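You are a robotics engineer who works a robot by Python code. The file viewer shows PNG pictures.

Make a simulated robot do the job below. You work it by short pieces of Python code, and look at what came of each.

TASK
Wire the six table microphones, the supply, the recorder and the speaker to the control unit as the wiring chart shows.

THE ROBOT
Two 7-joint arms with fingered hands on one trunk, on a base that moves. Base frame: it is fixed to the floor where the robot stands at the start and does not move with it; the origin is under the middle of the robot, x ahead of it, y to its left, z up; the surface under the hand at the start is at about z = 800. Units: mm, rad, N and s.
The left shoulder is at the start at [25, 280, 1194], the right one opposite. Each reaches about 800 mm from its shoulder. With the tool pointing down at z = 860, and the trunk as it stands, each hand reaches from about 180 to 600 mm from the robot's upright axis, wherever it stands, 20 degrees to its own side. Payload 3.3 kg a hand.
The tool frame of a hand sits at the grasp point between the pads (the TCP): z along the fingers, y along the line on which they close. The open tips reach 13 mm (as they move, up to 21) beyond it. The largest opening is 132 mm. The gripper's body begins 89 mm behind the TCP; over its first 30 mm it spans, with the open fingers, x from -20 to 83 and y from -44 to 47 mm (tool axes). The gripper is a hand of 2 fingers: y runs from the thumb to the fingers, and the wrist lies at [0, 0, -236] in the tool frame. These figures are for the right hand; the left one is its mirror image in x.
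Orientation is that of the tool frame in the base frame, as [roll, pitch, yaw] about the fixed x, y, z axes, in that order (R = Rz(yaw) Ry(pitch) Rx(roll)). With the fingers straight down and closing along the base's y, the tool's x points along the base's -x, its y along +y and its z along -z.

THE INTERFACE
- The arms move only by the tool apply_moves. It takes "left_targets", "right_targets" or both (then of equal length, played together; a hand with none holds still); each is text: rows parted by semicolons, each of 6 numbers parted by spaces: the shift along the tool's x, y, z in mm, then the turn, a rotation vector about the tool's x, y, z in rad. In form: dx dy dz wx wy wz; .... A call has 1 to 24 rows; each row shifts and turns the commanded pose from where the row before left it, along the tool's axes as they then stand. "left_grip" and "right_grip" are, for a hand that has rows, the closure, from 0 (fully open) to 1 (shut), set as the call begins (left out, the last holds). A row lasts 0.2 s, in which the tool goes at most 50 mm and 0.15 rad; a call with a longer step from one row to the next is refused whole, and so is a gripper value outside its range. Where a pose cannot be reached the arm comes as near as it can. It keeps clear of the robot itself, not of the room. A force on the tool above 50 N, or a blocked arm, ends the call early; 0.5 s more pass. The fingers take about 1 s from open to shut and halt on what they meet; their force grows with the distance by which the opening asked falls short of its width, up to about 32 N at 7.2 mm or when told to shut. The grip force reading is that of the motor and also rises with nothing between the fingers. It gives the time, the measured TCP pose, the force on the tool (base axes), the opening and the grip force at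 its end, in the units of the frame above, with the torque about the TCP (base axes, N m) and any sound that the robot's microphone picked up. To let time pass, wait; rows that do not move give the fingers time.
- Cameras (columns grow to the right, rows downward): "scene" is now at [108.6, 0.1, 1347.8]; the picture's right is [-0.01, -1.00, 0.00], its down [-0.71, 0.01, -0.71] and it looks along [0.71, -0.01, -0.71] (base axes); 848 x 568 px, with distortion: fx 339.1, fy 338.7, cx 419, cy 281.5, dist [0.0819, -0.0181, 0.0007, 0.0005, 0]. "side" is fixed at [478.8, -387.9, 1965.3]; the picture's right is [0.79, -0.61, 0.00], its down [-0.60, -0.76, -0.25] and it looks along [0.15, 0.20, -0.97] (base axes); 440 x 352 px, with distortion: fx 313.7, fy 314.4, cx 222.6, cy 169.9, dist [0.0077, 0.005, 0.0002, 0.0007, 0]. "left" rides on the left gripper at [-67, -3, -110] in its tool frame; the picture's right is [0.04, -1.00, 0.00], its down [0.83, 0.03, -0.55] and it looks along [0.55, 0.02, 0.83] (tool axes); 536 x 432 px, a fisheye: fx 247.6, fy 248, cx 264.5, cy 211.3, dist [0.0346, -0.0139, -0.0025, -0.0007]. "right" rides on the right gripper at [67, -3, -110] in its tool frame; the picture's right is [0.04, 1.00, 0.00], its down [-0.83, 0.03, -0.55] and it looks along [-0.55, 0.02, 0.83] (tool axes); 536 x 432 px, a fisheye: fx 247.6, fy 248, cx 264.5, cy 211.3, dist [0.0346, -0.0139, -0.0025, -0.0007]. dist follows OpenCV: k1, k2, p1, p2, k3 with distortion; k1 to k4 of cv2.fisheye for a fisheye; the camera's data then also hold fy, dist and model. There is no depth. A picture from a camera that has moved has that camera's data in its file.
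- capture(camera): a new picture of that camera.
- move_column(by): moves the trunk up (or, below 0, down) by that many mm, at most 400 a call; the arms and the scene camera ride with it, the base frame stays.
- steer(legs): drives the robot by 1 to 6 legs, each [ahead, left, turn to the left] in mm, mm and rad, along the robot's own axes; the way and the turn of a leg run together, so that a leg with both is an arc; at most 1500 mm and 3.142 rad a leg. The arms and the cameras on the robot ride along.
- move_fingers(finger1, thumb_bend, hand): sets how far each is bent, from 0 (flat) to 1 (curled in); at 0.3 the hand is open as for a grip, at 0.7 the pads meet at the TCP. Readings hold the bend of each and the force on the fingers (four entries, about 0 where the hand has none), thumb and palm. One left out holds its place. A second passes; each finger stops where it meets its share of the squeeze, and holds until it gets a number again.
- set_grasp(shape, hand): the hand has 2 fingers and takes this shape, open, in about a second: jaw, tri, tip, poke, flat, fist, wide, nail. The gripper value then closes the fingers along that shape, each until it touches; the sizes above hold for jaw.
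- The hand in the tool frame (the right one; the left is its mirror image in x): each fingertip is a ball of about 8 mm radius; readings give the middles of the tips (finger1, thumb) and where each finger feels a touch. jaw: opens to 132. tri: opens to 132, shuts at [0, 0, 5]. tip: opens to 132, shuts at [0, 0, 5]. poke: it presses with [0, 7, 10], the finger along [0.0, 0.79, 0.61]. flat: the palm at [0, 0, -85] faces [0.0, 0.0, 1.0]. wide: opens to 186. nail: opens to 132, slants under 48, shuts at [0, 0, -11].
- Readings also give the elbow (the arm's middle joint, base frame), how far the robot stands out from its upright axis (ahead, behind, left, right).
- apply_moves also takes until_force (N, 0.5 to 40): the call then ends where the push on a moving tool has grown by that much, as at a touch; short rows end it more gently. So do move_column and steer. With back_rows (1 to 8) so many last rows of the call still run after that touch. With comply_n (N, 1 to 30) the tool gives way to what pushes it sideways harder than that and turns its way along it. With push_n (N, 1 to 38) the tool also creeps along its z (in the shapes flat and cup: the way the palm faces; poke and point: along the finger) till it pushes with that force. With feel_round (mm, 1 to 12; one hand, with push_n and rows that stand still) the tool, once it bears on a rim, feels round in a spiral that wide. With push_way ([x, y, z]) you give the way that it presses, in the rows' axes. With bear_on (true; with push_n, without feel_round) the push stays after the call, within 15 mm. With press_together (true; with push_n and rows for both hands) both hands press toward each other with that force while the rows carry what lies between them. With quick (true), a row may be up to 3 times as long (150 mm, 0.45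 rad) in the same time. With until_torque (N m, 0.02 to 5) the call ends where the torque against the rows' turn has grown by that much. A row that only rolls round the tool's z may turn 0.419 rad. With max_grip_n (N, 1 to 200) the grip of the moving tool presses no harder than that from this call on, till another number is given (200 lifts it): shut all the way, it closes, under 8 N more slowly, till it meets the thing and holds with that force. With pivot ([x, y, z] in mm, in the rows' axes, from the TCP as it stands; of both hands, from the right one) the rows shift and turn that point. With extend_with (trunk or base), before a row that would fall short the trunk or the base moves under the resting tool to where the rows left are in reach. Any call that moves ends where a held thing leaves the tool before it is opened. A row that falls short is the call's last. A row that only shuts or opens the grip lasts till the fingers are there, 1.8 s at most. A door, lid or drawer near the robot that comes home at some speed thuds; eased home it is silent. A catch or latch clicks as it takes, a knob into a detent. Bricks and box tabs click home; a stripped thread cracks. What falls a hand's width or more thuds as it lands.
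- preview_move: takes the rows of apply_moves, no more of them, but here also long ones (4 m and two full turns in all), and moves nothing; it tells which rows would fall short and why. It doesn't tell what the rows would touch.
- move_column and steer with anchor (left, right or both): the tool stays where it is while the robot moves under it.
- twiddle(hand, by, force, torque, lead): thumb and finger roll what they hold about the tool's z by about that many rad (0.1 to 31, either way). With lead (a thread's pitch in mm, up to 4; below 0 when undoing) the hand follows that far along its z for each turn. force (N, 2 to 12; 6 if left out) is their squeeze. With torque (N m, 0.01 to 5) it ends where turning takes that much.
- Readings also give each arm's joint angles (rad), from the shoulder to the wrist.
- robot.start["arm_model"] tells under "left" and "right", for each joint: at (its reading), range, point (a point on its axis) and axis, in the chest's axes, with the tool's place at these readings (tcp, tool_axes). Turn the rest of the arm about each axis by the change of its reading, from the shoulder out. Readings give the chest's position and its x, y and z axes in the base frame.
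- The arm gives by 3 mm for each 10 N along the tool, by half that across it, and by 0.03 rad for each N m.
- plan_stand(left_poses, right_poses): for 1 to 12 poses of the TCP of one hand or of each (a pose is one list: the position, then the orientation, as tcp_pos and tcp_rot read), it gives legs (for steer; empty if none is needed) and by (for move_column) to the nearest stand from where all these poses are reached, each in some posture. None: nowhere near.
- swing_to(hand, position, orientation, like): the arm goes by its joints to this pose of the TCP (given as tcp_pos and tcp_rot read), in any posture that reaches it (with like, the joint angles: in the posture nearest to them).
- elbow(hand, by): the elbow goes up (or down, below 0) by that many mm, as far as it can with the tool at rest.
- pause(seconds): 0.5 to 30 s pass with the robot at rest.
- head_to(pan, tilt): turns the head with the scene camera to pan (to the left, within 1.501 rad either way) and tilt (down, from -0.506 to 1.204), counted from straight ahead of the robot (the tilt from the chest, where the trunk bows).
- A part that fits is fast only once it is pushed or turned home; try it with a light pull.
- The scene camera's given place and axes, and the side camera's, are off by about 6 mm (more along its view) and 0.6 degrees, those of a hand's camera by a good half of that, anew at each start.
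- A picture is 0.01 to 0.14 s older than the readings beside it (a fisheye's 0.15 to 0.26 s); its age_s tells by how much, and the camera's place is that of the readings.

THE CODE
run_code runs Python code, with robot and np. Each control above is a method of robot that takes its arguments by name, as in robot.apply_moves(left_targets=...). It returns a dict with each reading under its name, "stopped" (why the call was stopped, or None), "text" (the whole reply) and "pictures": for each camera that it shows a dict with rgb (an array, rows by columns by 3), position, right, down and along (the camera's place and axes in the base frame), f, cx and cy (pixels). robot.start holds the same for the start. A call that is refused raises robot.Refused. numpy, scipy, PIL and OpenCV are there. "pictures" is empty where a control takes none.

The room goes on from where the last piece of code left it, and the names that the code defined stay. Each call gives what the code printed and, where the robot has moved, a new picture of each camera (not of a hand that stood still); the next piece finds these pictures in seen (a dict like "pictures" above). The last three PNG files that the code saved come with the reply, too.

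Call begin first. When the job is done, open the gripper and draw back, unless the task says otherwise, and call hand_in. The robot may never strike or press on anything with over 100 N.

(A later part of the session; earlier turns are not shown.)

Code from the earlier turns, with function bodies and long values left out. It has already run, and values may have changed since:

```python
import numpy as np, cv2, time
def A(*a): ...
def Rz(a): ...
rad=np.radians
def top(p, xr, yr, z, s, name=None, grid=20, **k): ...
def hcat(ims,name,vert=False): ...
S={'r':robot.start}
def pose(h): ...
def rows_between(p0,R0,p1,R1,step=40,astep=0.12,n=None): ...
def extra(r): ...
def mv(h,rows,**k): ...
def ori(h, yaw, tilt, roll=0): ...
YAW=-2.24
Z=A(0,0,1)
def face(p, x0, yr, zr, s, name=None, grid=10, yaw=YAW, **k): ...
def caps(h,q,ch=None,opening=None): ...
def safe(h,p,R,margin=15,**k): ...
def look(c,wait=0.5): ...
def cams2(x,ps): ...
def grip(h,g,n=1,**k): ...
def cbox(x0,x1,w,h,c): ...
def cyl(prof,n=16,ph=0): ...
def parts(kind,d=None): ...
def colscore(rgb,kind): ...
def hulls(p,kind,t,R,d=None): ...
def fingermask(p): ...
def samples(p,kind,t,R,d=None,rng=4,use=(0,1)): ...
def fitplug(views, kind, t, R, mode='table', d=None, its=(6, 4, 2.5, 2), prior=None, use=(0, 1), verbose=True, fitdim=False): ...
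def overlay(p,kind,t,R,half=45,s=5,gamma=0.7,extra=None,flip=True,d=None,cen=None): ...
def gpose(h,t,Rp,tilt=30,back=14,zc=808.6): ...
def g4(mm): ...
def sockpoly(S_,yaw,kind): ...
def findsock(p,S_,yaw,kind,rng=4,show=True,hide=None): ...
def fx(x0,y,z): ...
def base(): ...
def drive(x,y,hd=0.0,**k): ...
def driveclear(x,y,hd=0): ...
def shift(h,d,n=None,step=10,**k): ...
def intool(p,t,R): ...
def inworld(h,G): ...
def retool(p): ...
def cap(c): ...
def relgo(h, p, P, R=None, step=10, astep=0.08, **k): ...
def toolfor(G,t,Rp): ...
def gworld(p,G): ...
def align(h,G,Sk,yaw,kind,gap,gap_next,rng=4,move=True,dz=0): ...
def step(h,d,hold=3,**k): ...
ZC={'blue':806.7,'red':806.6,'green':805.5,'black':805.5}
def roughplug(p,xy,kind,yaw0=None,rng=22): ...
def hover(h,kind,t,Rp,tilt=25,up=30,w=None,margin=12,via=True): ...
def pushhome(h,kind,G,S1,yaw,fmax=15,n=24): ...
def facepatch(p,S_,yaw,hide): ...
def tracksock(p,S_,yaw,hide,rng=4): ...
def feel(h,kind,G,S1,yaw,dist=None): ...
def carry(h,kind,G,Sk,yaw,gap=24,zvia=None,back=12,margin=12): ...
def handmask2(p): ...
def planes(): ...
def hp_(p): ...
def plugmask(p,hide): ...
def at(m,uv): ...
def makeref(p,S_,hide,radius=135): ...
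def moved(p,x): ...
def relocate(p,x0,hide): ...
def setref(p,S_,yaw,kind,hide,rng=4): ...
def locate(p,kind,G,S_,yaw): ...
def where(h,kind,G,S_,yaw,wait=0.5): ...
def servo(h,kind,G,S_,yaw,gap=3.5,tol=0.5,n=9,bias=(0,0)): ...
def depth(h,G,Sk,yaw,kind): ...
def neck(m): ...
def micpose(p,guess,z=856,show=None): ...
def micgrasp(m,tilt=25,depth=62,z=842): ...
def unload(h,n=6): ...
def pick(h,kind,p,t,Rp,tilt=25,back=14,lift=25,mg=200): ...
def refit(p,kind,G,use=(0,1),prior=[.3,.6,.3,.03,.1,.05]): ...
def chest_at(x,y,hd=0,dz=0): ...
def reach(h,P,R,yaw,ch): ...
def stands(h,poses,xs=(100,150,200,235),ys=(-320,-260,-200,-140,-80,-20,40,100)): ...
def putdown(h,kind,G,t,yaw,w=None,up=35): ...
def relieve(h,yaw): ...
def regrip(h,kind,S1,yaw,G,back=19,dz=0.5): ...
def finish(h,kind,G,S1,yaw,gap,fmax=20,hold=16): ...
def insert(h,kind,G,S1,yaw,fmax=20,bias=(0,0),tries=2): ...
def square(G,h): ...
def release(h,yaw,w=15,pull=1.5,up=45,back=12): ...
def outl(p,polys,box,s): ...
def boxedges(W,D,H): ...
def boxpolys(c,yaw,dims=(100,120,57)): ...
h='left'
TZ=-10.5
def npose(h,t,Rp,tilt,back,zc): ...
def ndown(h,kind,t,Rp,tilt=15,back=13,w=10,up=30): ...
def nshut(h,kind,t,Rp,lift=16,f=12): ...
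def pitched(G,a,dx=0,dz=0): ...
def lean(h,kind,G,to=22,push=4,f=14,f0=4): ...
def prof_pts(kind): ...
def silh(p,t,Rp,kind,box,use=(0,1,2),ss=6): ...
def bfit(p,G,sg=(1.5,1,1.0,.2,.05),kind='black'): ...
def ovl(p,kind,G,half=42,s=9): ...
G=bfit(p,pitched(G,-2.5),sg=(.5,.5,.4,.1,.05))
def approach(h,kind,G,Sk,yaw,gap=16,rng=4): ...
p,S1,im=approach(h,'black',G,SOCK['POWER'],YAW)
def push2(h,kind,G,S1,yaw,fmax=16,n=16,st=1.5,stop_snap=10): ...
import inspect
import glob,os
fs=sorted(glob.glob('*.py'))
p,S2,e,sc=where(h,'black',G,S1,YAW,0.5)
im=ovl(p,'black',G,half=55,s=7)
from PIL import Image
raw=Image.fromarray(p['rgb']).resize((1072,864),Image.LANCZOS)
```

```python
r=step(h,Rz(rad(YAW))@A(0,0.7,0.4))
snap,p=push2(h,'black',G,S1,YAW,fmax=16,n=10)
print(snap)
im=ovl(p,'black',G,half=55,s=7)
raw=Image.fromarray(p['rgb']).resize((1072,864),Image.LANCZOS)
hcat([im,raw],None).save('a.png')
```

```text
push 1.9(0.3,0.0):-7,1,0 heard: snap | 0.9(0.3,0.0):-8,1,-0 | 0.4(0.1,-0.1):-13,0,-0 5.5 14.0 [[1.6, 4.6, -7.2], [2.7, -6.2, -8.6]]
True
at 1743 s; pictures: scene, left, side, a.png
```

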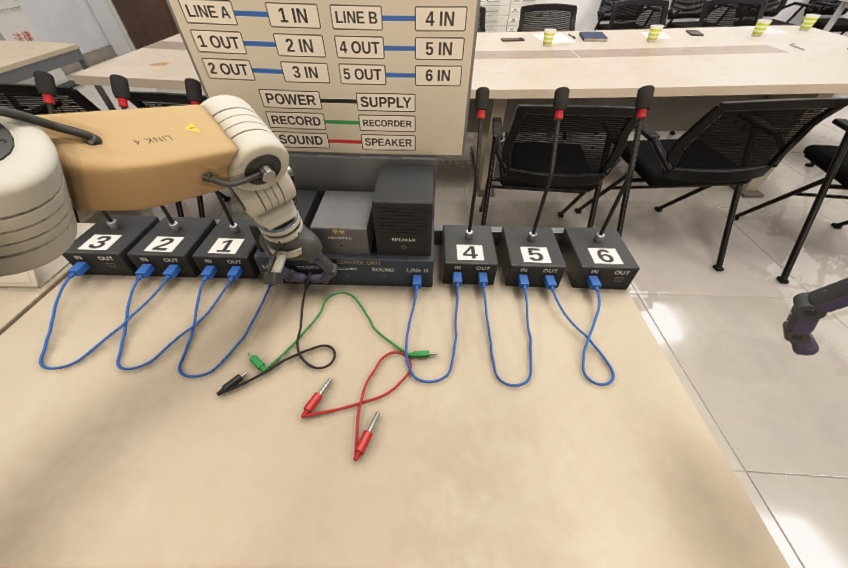

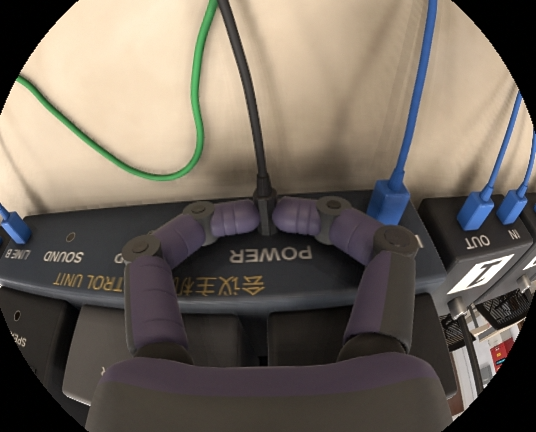

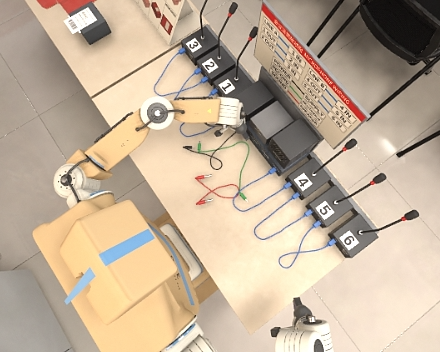

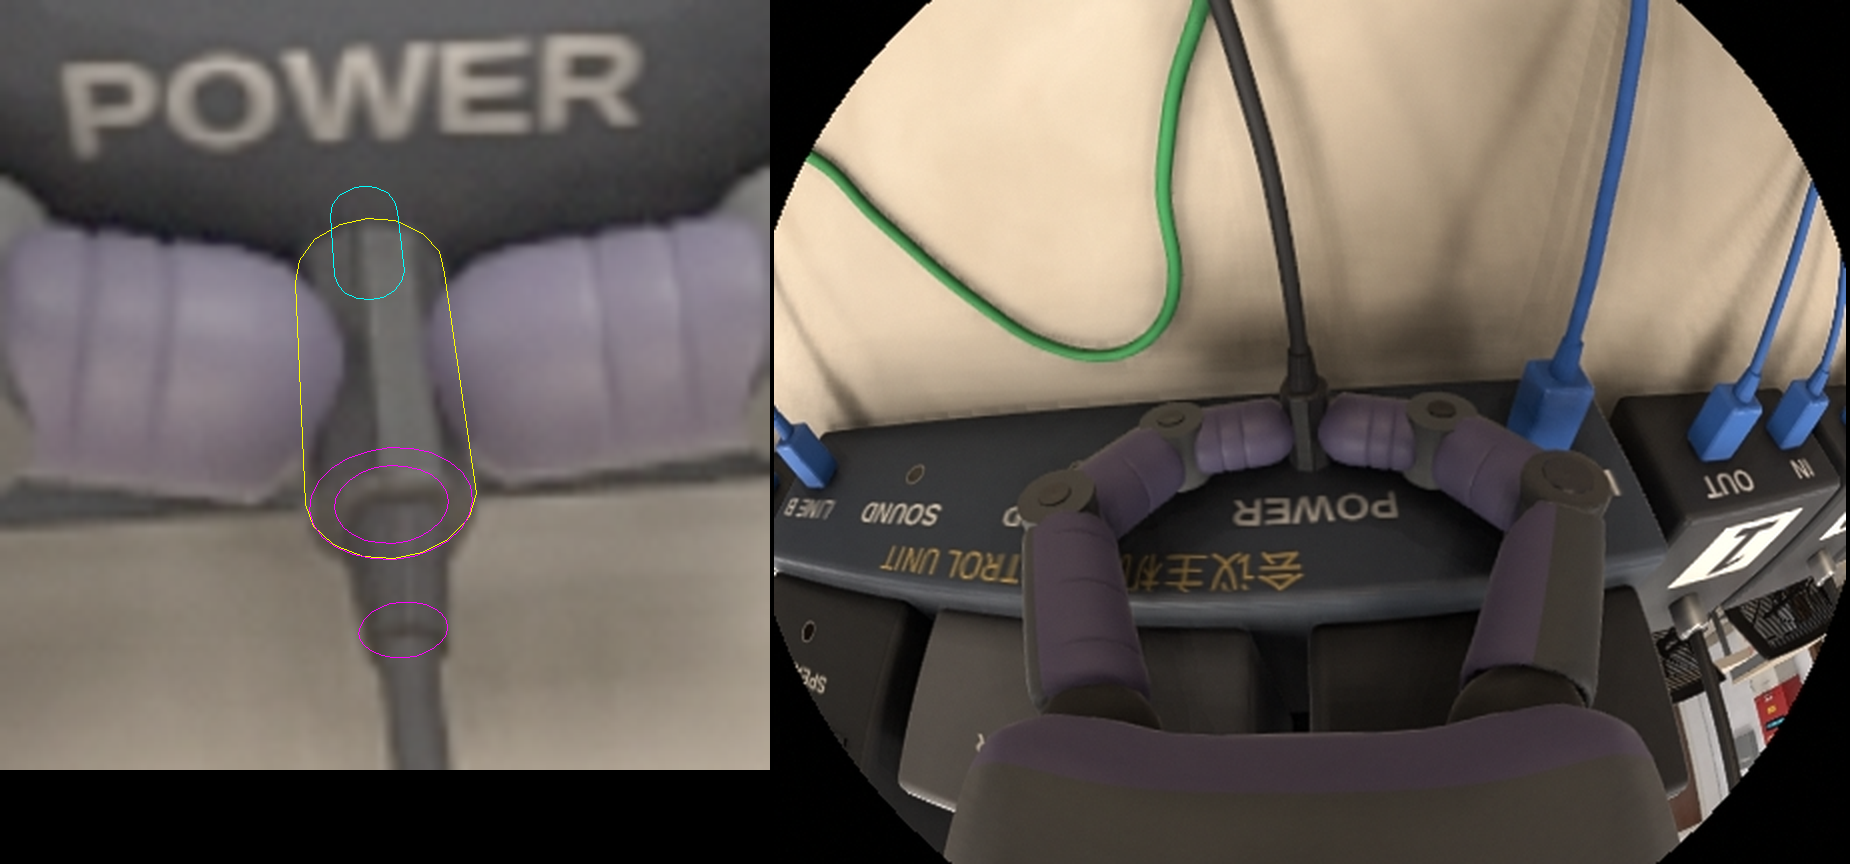

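```python
r=release(h,YAW,w=9,up=50,back=20)
print(r[h+'_tcp_pos'],r[h+'_opening'],r['stopped'])
p=look(h)
im=face(p,823.2,(-300,20),(800,900),4,None)
raw=Image.fromarray(p['rgb']).resize((1072,864),Image.LANCZOS)
raw.save('a.png')
```

```text
pull [-13.22  -5.35  -0.55   1.61]
[788.5, -70.1, 872.8] 17.3 None
at 1750 s; pictures: scene, left, side, a.png
```

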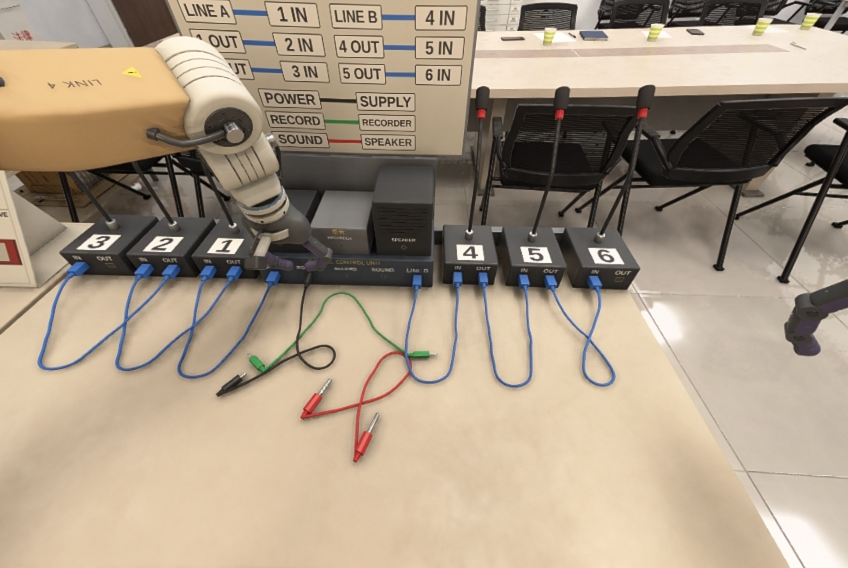

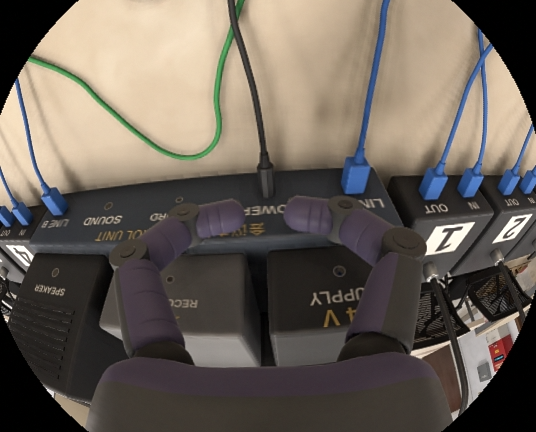

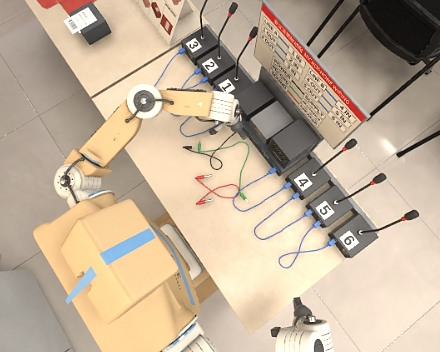

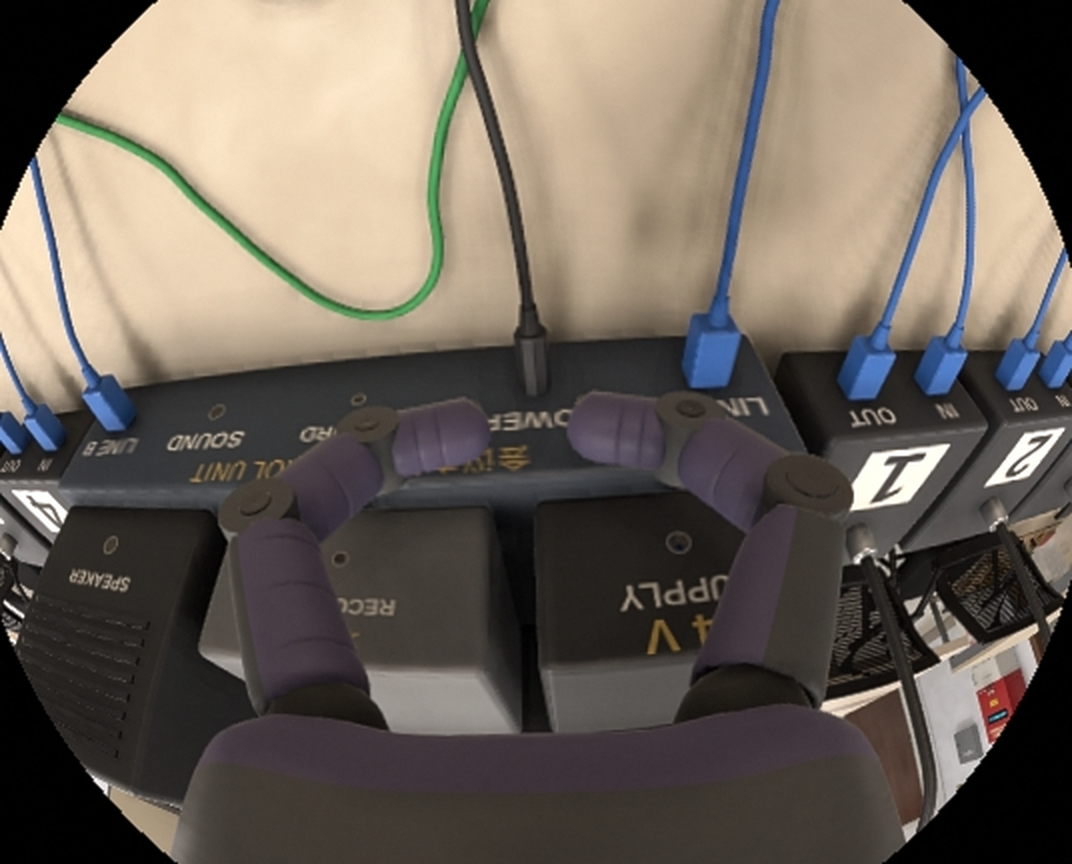

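```python
r=safe(h,A(640,0,900),ori(h,0,0),quiet=True,fix=0); extra(r)
p=look(h)
im=top(p,(500,760),(-170,130),805,4,None,20)
raw=Image.fromarray(p['rgb']).resize((1072,864),Image.LANCZOS)
hcat([im,raw],None).save('a.png')
print(base(),r[h+'_joint angles'])
```

```text
[ 233.   -273.3    -0.01] [2.201, 0.595, -2.086, 1.812, -1.292, 0.407, 1.159]
at 1752 s; pictures: scene, left, side
```

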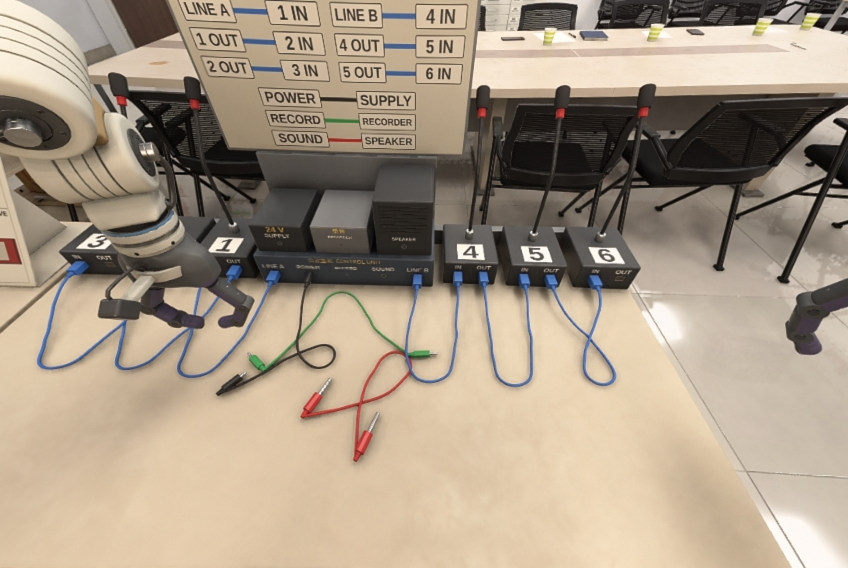

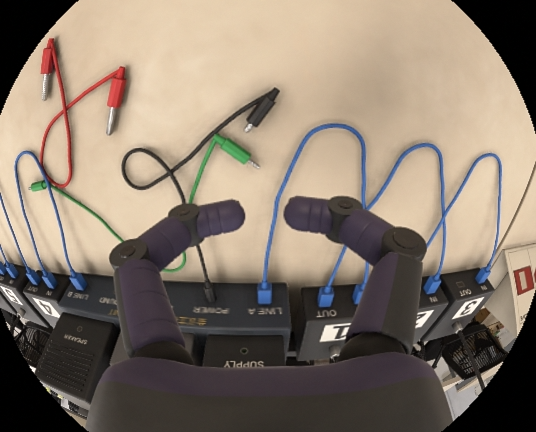

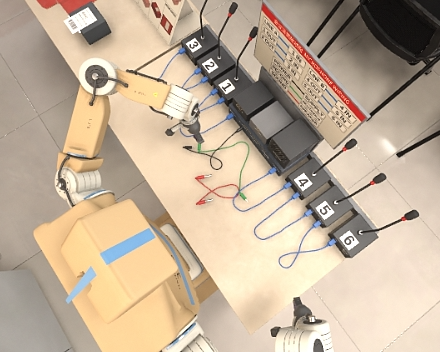

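```python
im=top(p,(500,760),(-170,130),805,4,None,20)
im.save('b.png'); print(im.size, os.path.getmtime('a.png'), os.path.getsize('a.png'))
```

```text
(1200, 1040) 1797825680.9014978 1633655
at 1752 s; pictures: b.png
```

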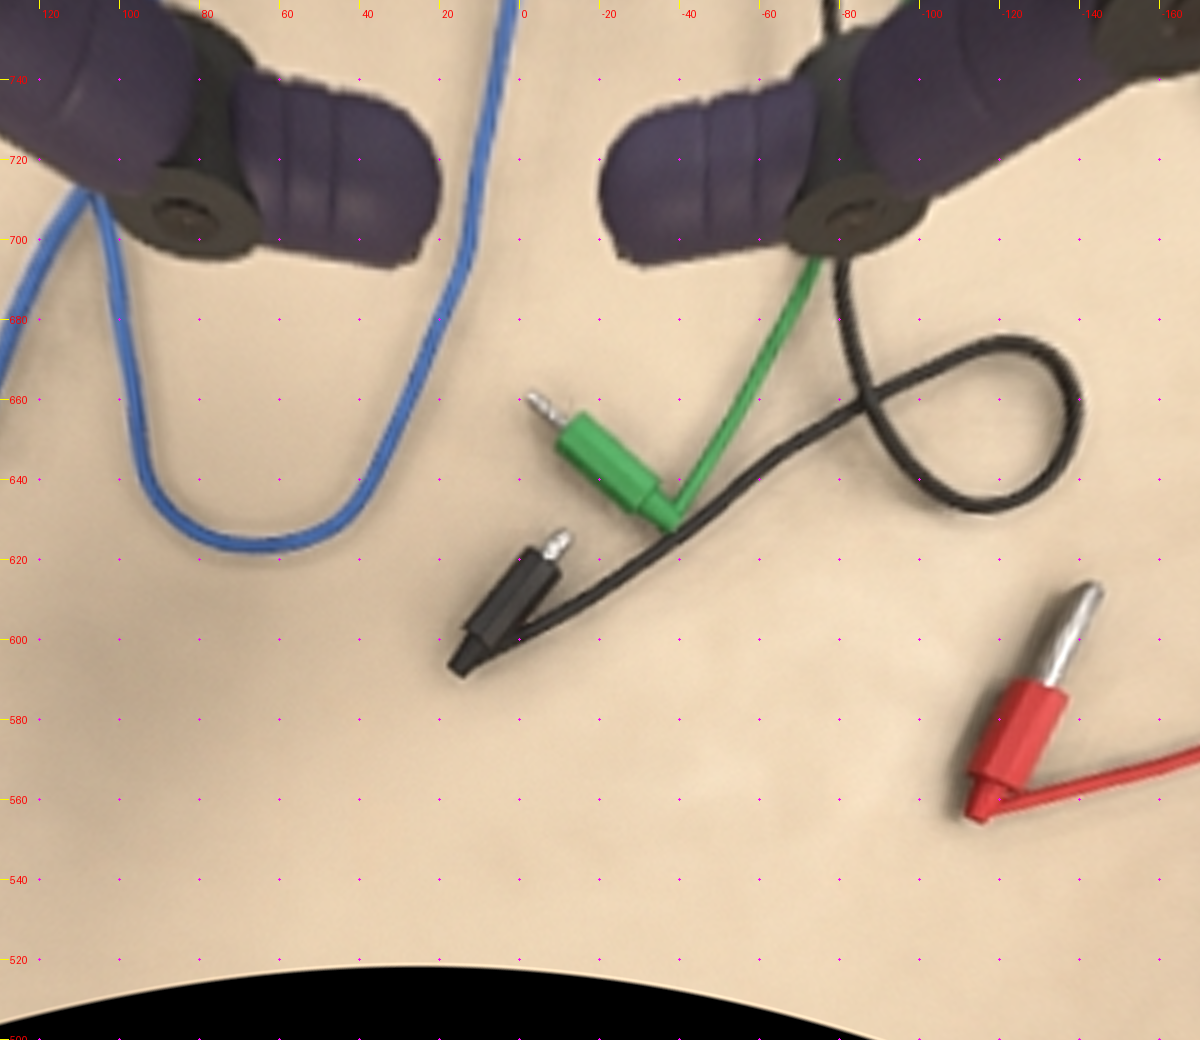

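```python
t,Rp=roughplug(p,(611,1),'black',yaw0=-37,rng=8)
def saddle(h,kind,t,Rp,back=13,w=1.5):
    P,R=npose(h,t,Rp,0,back,ZC[kind]+11)
    r=safe(h,P+Z*30,R,quiet=True,fix=0,grip=g4(w)); extra(r)
    p=look(h); t,Rp=fitplug([p],kind,t,Rp); P,R=npose(h,t,Rp,0,back,ZC[kind]+11)
    r=relgo(h,p,P+Z*8,R,step=8,until_force=4); extra(r)
    p=look(h); t,Rp=fitplug([p],kind,t,Rp,its=(4,2.5,2)); P,R=npose(h,t,Rp,0,back,ZC[kind]+11)
    r=relgo(h,p,P-Z*5,R,step=1.5,until_force=2); p=look(h)
    print(' saddle',Rp.T@(p['tcp']+TZ*p['R'][:,2]-t),bool(r['stopped']),S['r'][h+'_contact_force'],S['r'].get(h+'_touch'),S['r'][h+'_opening'])
    return p,t,Rp
p,t,Rp=saddle(h,'black',t,Rp)
ovl(p,'black',intool(p,t,Rp),half=70,s=5).save('a.png')
```

```text
fit black t [615.24  -2.6  805.6 ] rpy [ -0.     0.   -38.31] n [42] med 0.15 
 fit black t [613.12  -2.84 805.6 ] rpy [ -0.     0.   -39.92] n [32] med 0.10 
 fit black t [614.16  -1.38 805.6 ] rpy [ -0.     0.   -35.82] n [3] med 0.02 
 saddle [-12.9   -0.26  13.13] True [-0.4, -0.8, 0.7] [[1.9, 4.0, -6.8], [2.3, -6.8, -6.6]] 0.0
at 1758 s; pictures: scene, left, side, a.png
```

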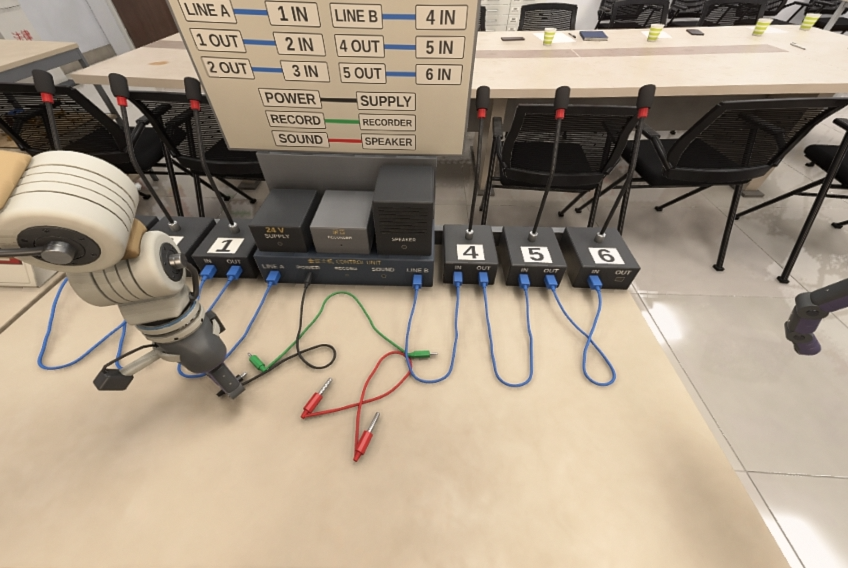

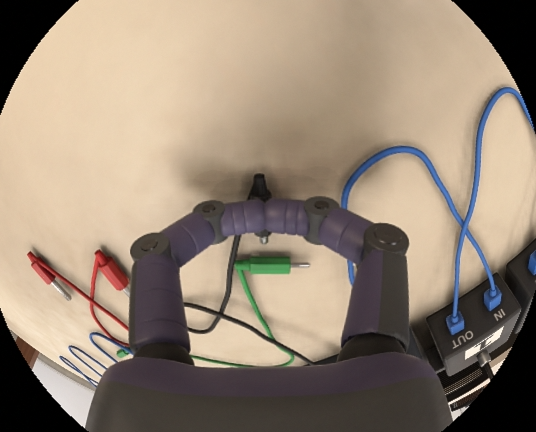

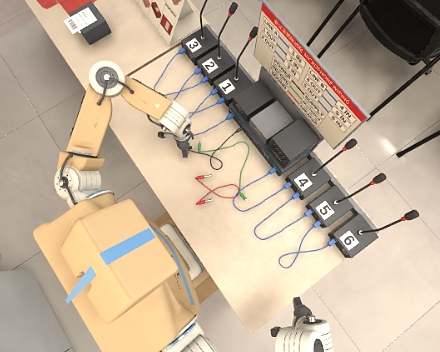

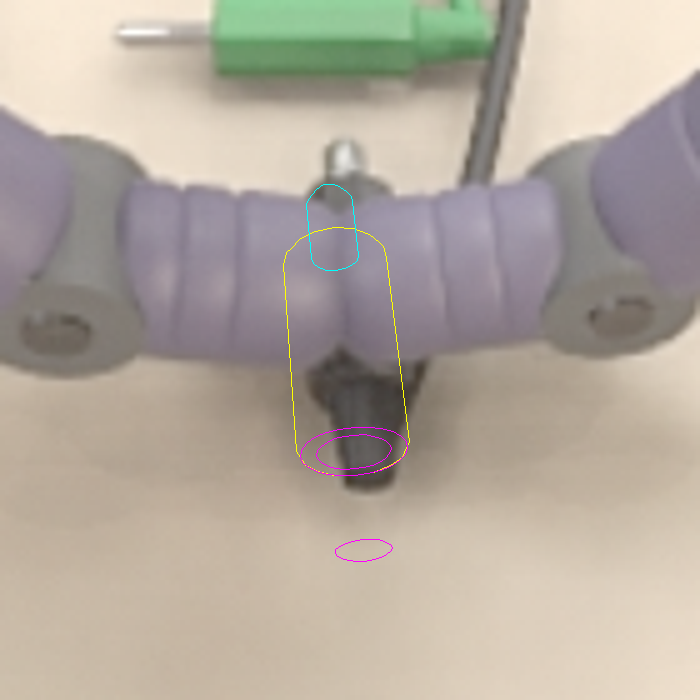

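```python
P,R=pose(h); ux=-R[:,0] if (R[:,0]@A(1,0,0))<0 else R[:,0]; ux[2]=0; ux/=np.linalg.norm(ux); vy=np.cross(Z,ux); print(ux)
r=shift(h,Z*6,step=6); r=shift(h,ux*7.5-vy*1.6,step=8,grip=g4(7)); r=shift(h,-Z*12,step=1.5,until_force=2); p=look(h)
print(p['tcp'],bool(r['stopped']),S['r'][h+'_contact_force'],S['r'].get(h+'_touch'),S['r'][h+'_opening'],S['r'][h+'_fingertips'])
def zoom(p,c=(264,215),half=70,s=5,gamma=0.7,flip=True):
    a=p['rgb'][c[1]-half:c[1]+half,c[0]-half:c[0]+half]; a=(255*(a/255.)**gamma).astype(np.uint8)
    a=cv2.resize(a,None,fx=s,fy=s,interpolation=cv2.INTER_CUBIC)
    return Image.fromarray(a[::-1,::-1] if flip else a)
zoom(p).save('a.png')
```

```text
[ 0.79 -0.62  0.  ]
[609.8    0.59 803.66] False [-0.1, 0.7, 0.3] [[1.9, 4.0, -6.8], [2.3, -6.8, -6.6]] 6.7 [[-0.5, 10.7, -11.3], [-0.3, -12.8, -10.6]]
at 1762 s; pictures: scene, left, side, a.png
```

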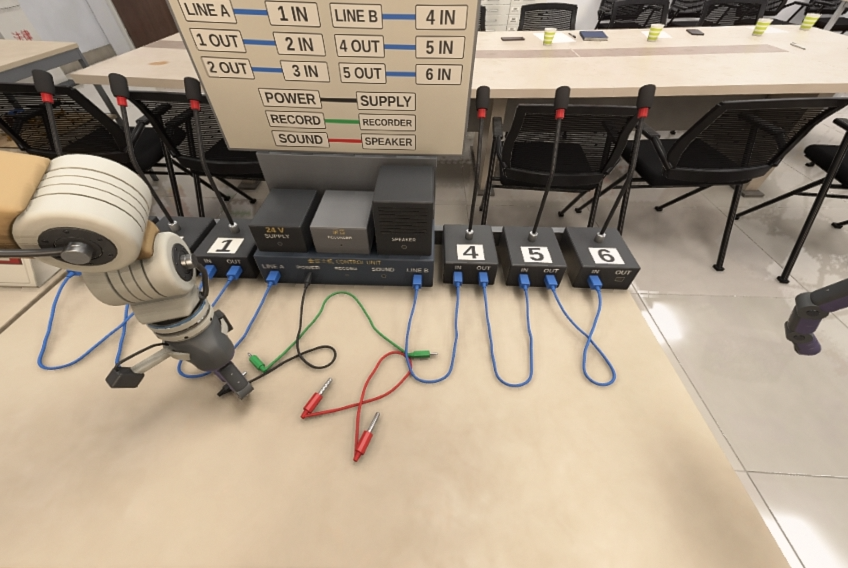

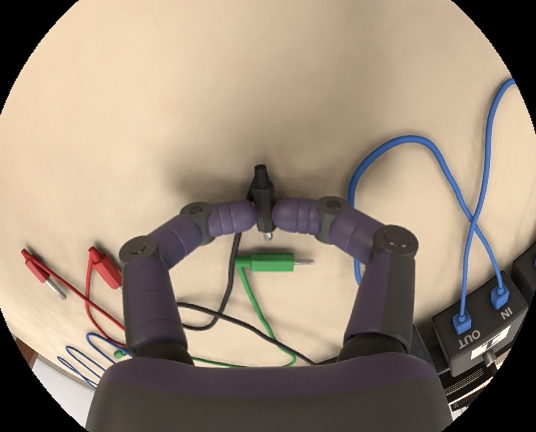

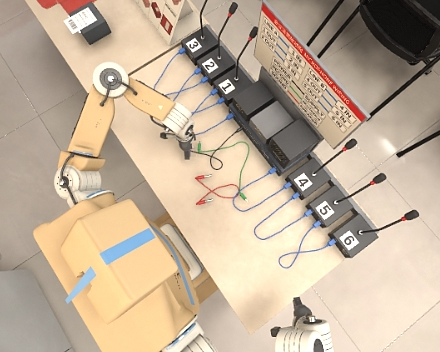

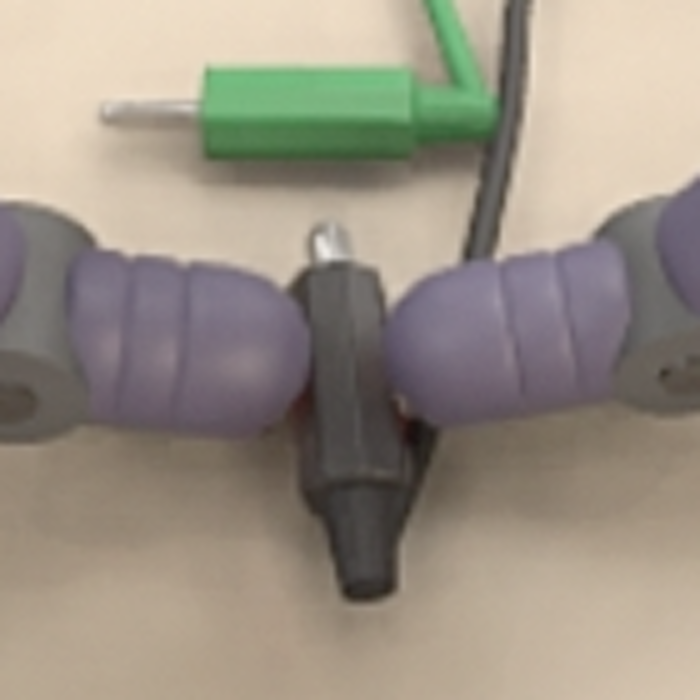

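```python
r=shift(h,-Z*6,step=1,until_force=2); print(r[h+'_tcp_pos'],bool(r['stopped']),r[h+'_contact_force'],r.get(h+'_touch'))
P,R=pose(h)
rows=rows_between(P,R,A(585,6,P[2]),ori(h,5,0),4,0.07)
r=mv(h,rows,push_n=2.5); extra(r); print(r[h+'_tcp_pos'],r[h+'_contact_force'],r.get(h+'_touch'),r[h+'_joint angles'])
p=look(h); zoom(p,half=100,s=4).save('a.png')
```

```text
[607.3, 0.2, 801.6] True [1.2, 0.2, 1.0] [[-0.4, 5.2, -7.7], [0.2, -6.0, -7.9]]
[585.5, 5.4, 800.1] [1.5, 1.2, 4.1] [[0.0, 4.5, -7.2], [-0.2, -5.8, -8.6]] [1.969, 0.703, -2.108, 2.07, -1.176, 0.082, 1.417]
at 1767 s; pictures: scene, left, side, a.png
```

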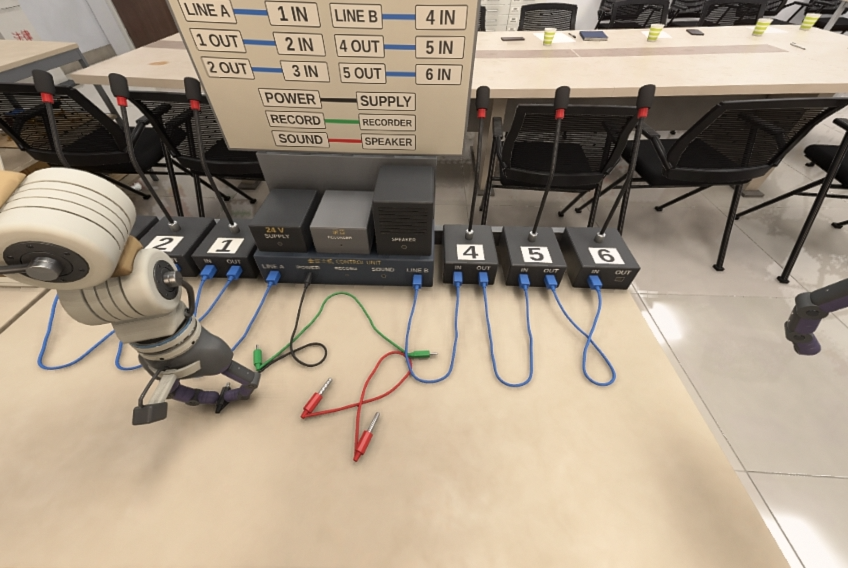

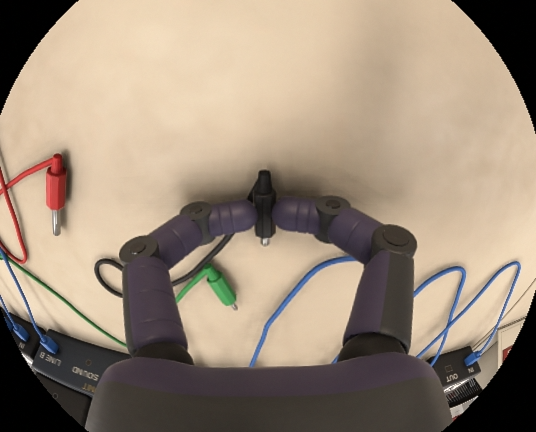

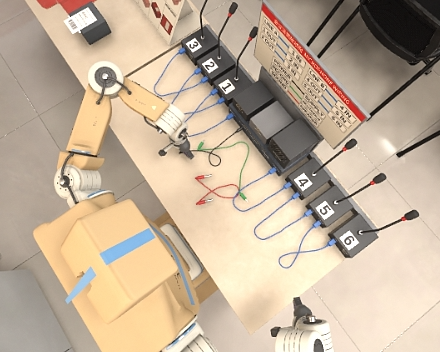

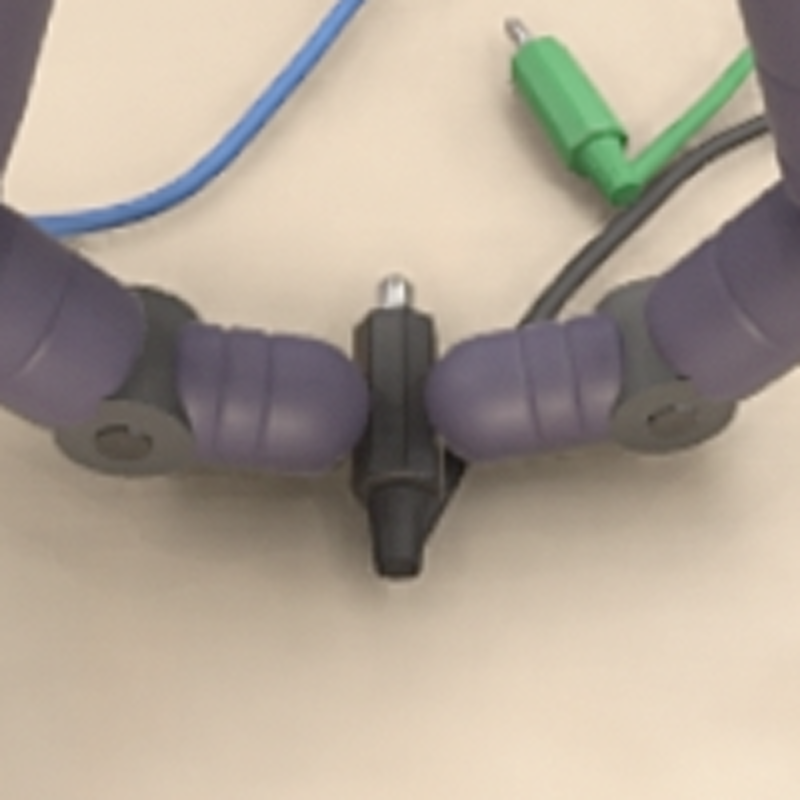

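```python
P,R=pose(h)
rows=rows_between(P,R,A(577,18,P[2]),ori(h,58,0),4,0.07)
pv=robot.preview_move(left_targets='; '.join(' '.join('%.4f'%v for v in x) for x in rows)); print(pv['text'][:400])
r=mv(h,rows,push_n=2.0); extra(r); print(r[h+'_tcp_pos'],r[h+'_contact_force'],r.get(h+'_touch'),r[h+'_joint angles'])
p=look(h); zoom(p,half=100,s=4).save('a.png')
```

```text
every row is in reach
left fingertips at the last pose, as now bent (base frame): [[587.0, 12.0, 810.0], [568.0, 24.0, 810.0]]
[578.4, 19.0, 801.2] [-0.6, -0.7, 3.8] [[2.9, 5.3, -6.9], [-0.7, -6.1, -8.1]] [1.918, 0.777, -2.026, 2.103, -1.255, 0.052, 2.306]
at 1771 s; pictures: scene, left, side, a.png
```

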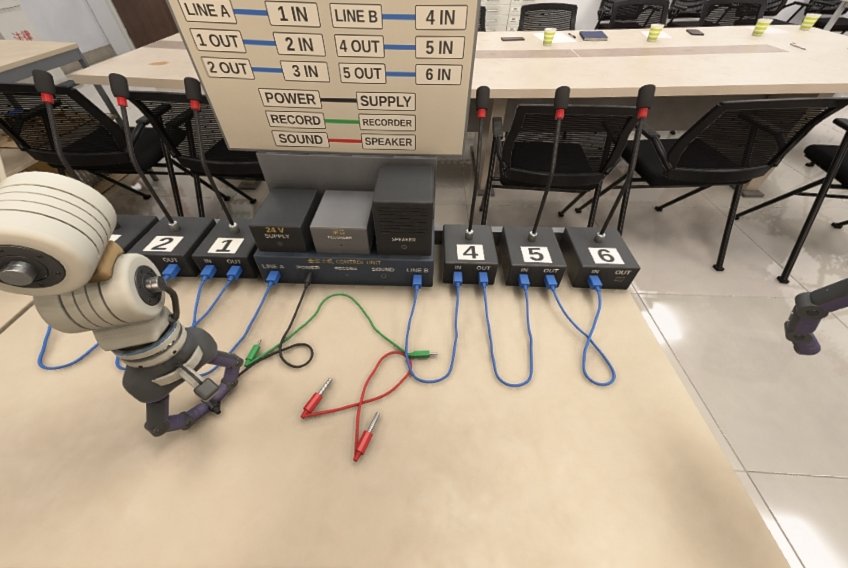

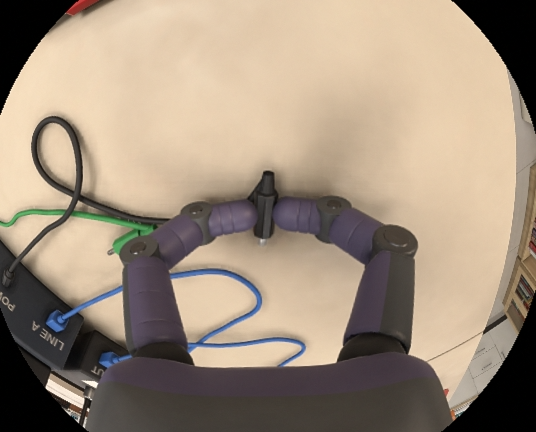

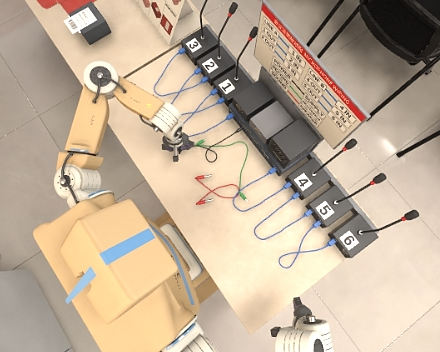

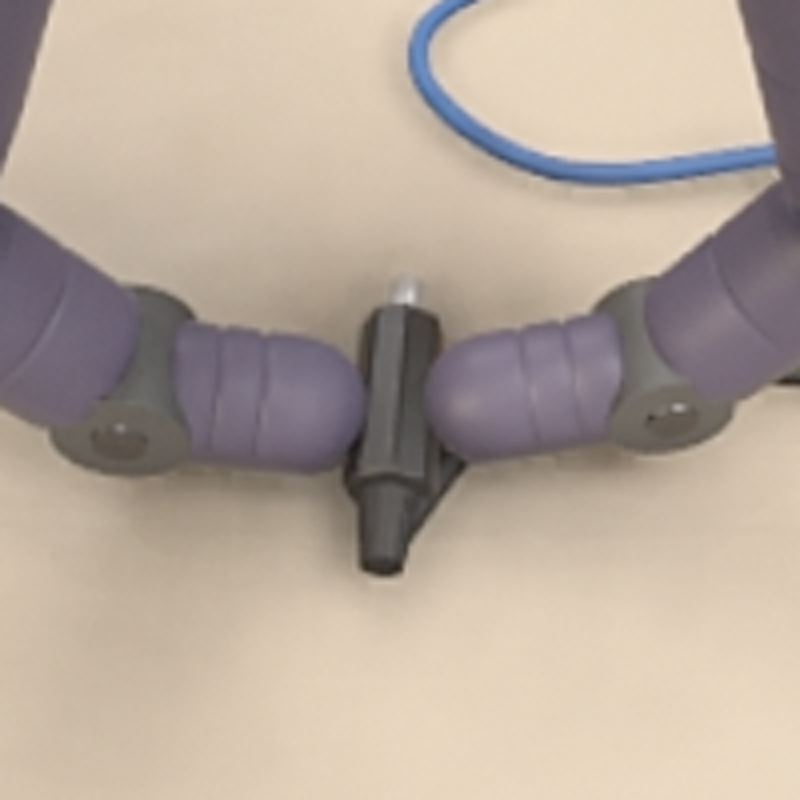

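```python
r=shift(h,Z*8,step=3); r=shift(h,Z*32,step=10,grip=g4(22)); p=look(h)
top(p,(510,690),(-130,90),805,4,None,20).save('a.png')
```

```text
at 1773 s; pictures: scene, left, side, a.png
```

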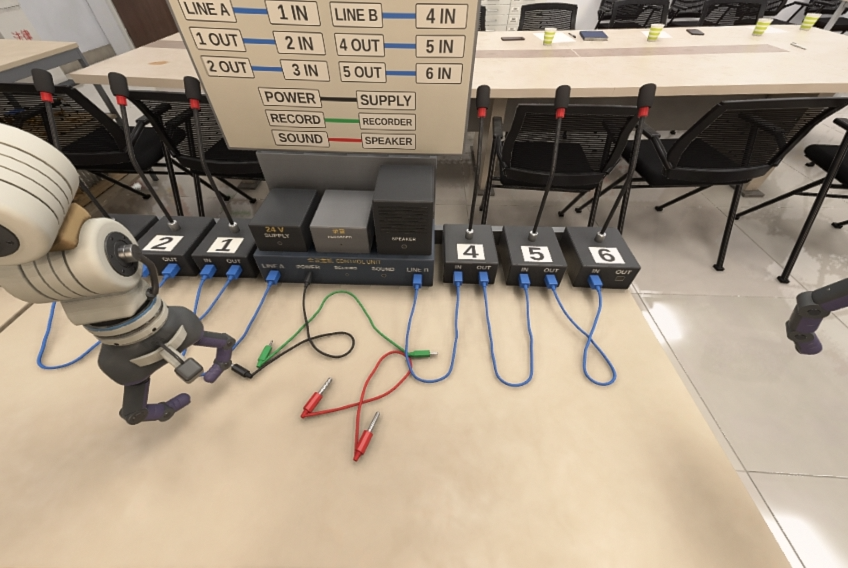

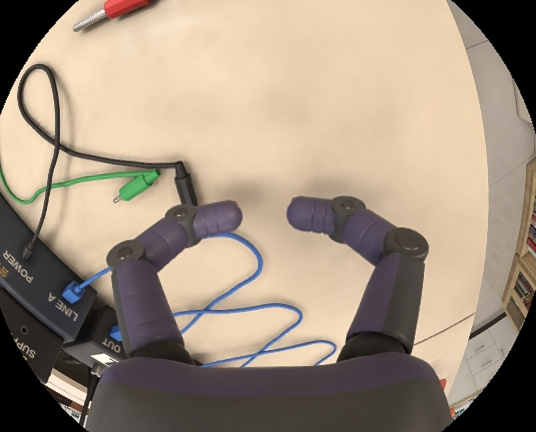

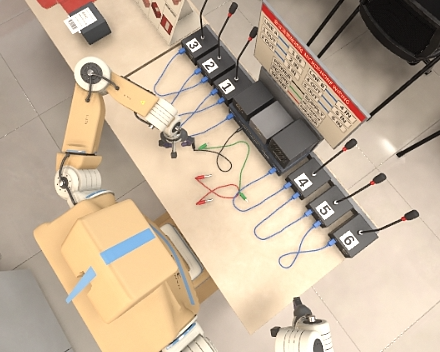

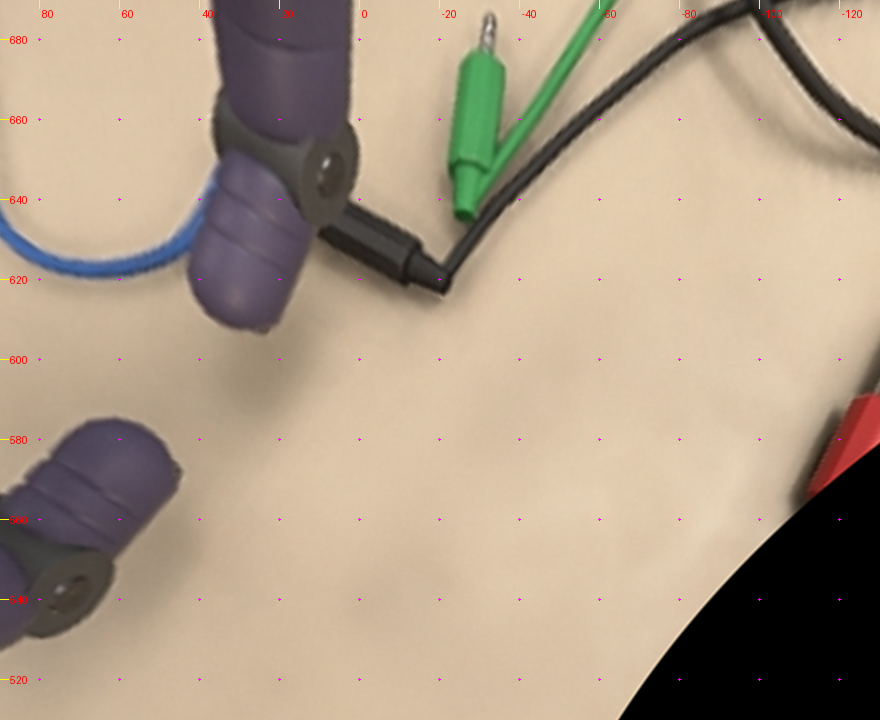

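```python
t=A(635,11,805.6); Rp=Rz(rad(62))
P,R=npose(h,t,Rp,0,0,835); r=safe(h,P,R,quiet=True,fix=0); p=look(h)
t2,Rp2=fitplug([p],'black',t,Rp)
hcat([top(p,(580,700),(-60,60),805.6,6,None,10),ovl(p,'black',intool(p,t2,Rp2),half=60,s=6)],None).save('a.png'); print(r[h+'_joint angles'])
```

```text
fit black t [636.45   9.42 805.6 ] rpy [ 0.   0.  60.5] n [61] med 0.06 
[1.99, 0.66, -2.053, 1.838, -1.248, 0.209, 2.239]
at 1775 s; pictures: scene, left, side, a.png
```

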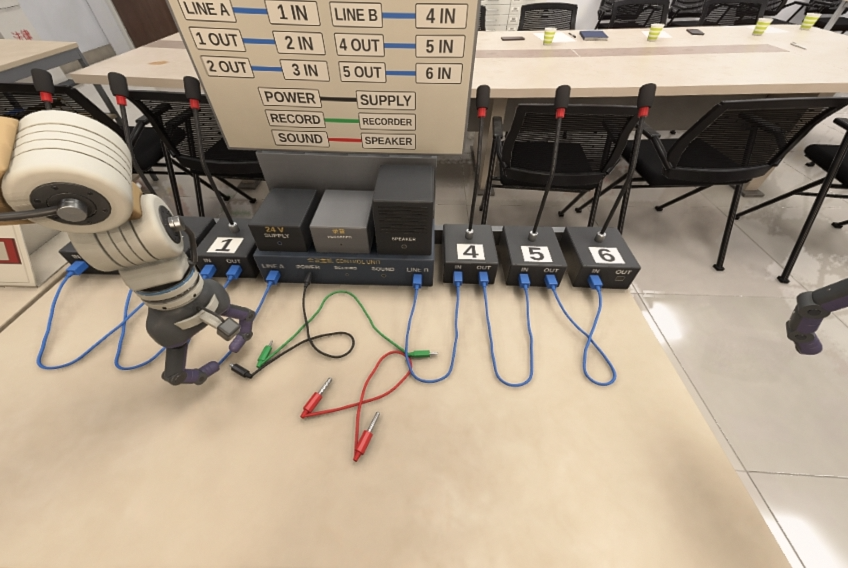

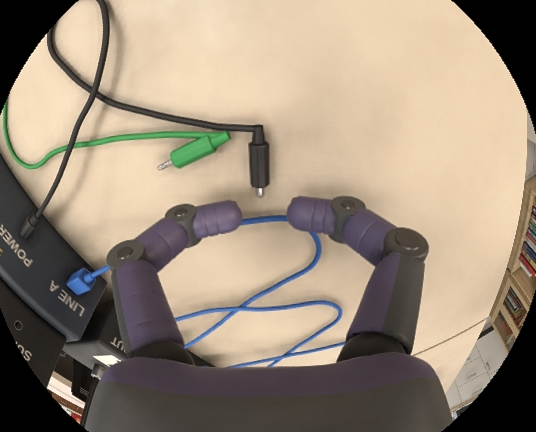

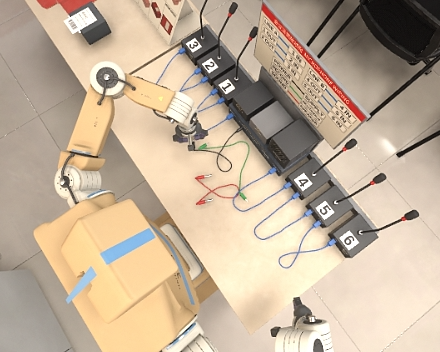

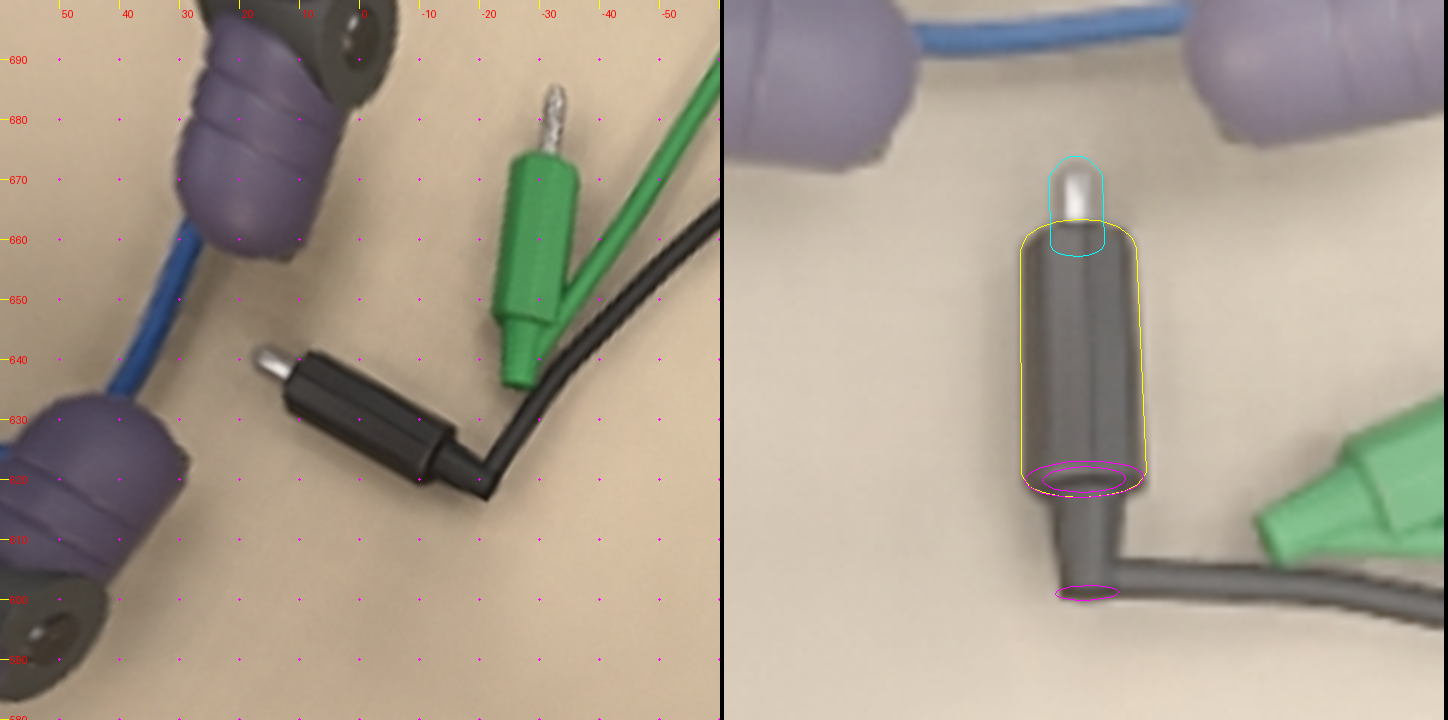

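```python
t,Rp=t2,Rp2
P,R=npose(h,t,Rp,0,-1,809); r=relgo(h,p,P+Z*8,R,step=8,until_force=4); p=look(h)
P,R=npose(h,t,Rp,0,-1,804); r=relgo(h,p,P,R,step=2,until_force=3); p=look(h)
print(Rp.T@(p['tcp']+TZ*p['R'][:,2]-t),bool(r['stopped']),r[h+'_contact_force'],r.get(h+'_touch'))
i0=ovl(p,'black',intool(p,t,Rp),half=75,s=4)
r=shift(h,Z*1.0,step=2); p=look(h); e=Rp.T@(p['tcp']+TZ*p['R'][:,2]-t)
r=shift(h,Rp@A(-13-e[0],-e[1],0),step=2,until_force=4); p=look(h)
print(Rp.T@(p['tcp']+TZ*p['R'][:,2]-t),bool(r['stopped']),r[h+'_contact_force'],r.get(h+'_touch'))
hcat([i0,ovl(p,'black',intool(p,t,Rp),half=75,s=4)],None).save('a.png')
```

```text
[1.88 0.11 3.41] True [0.5, -0.9, 1.9] [[0.3, 16.9, -2.6], [0.0, -18.4, -2.8]]
[-14.64   0.67   3.37] False [-0.1, -0.4, 0.1] None
at 1783 s; pictures: scene, left, side, a.png
```

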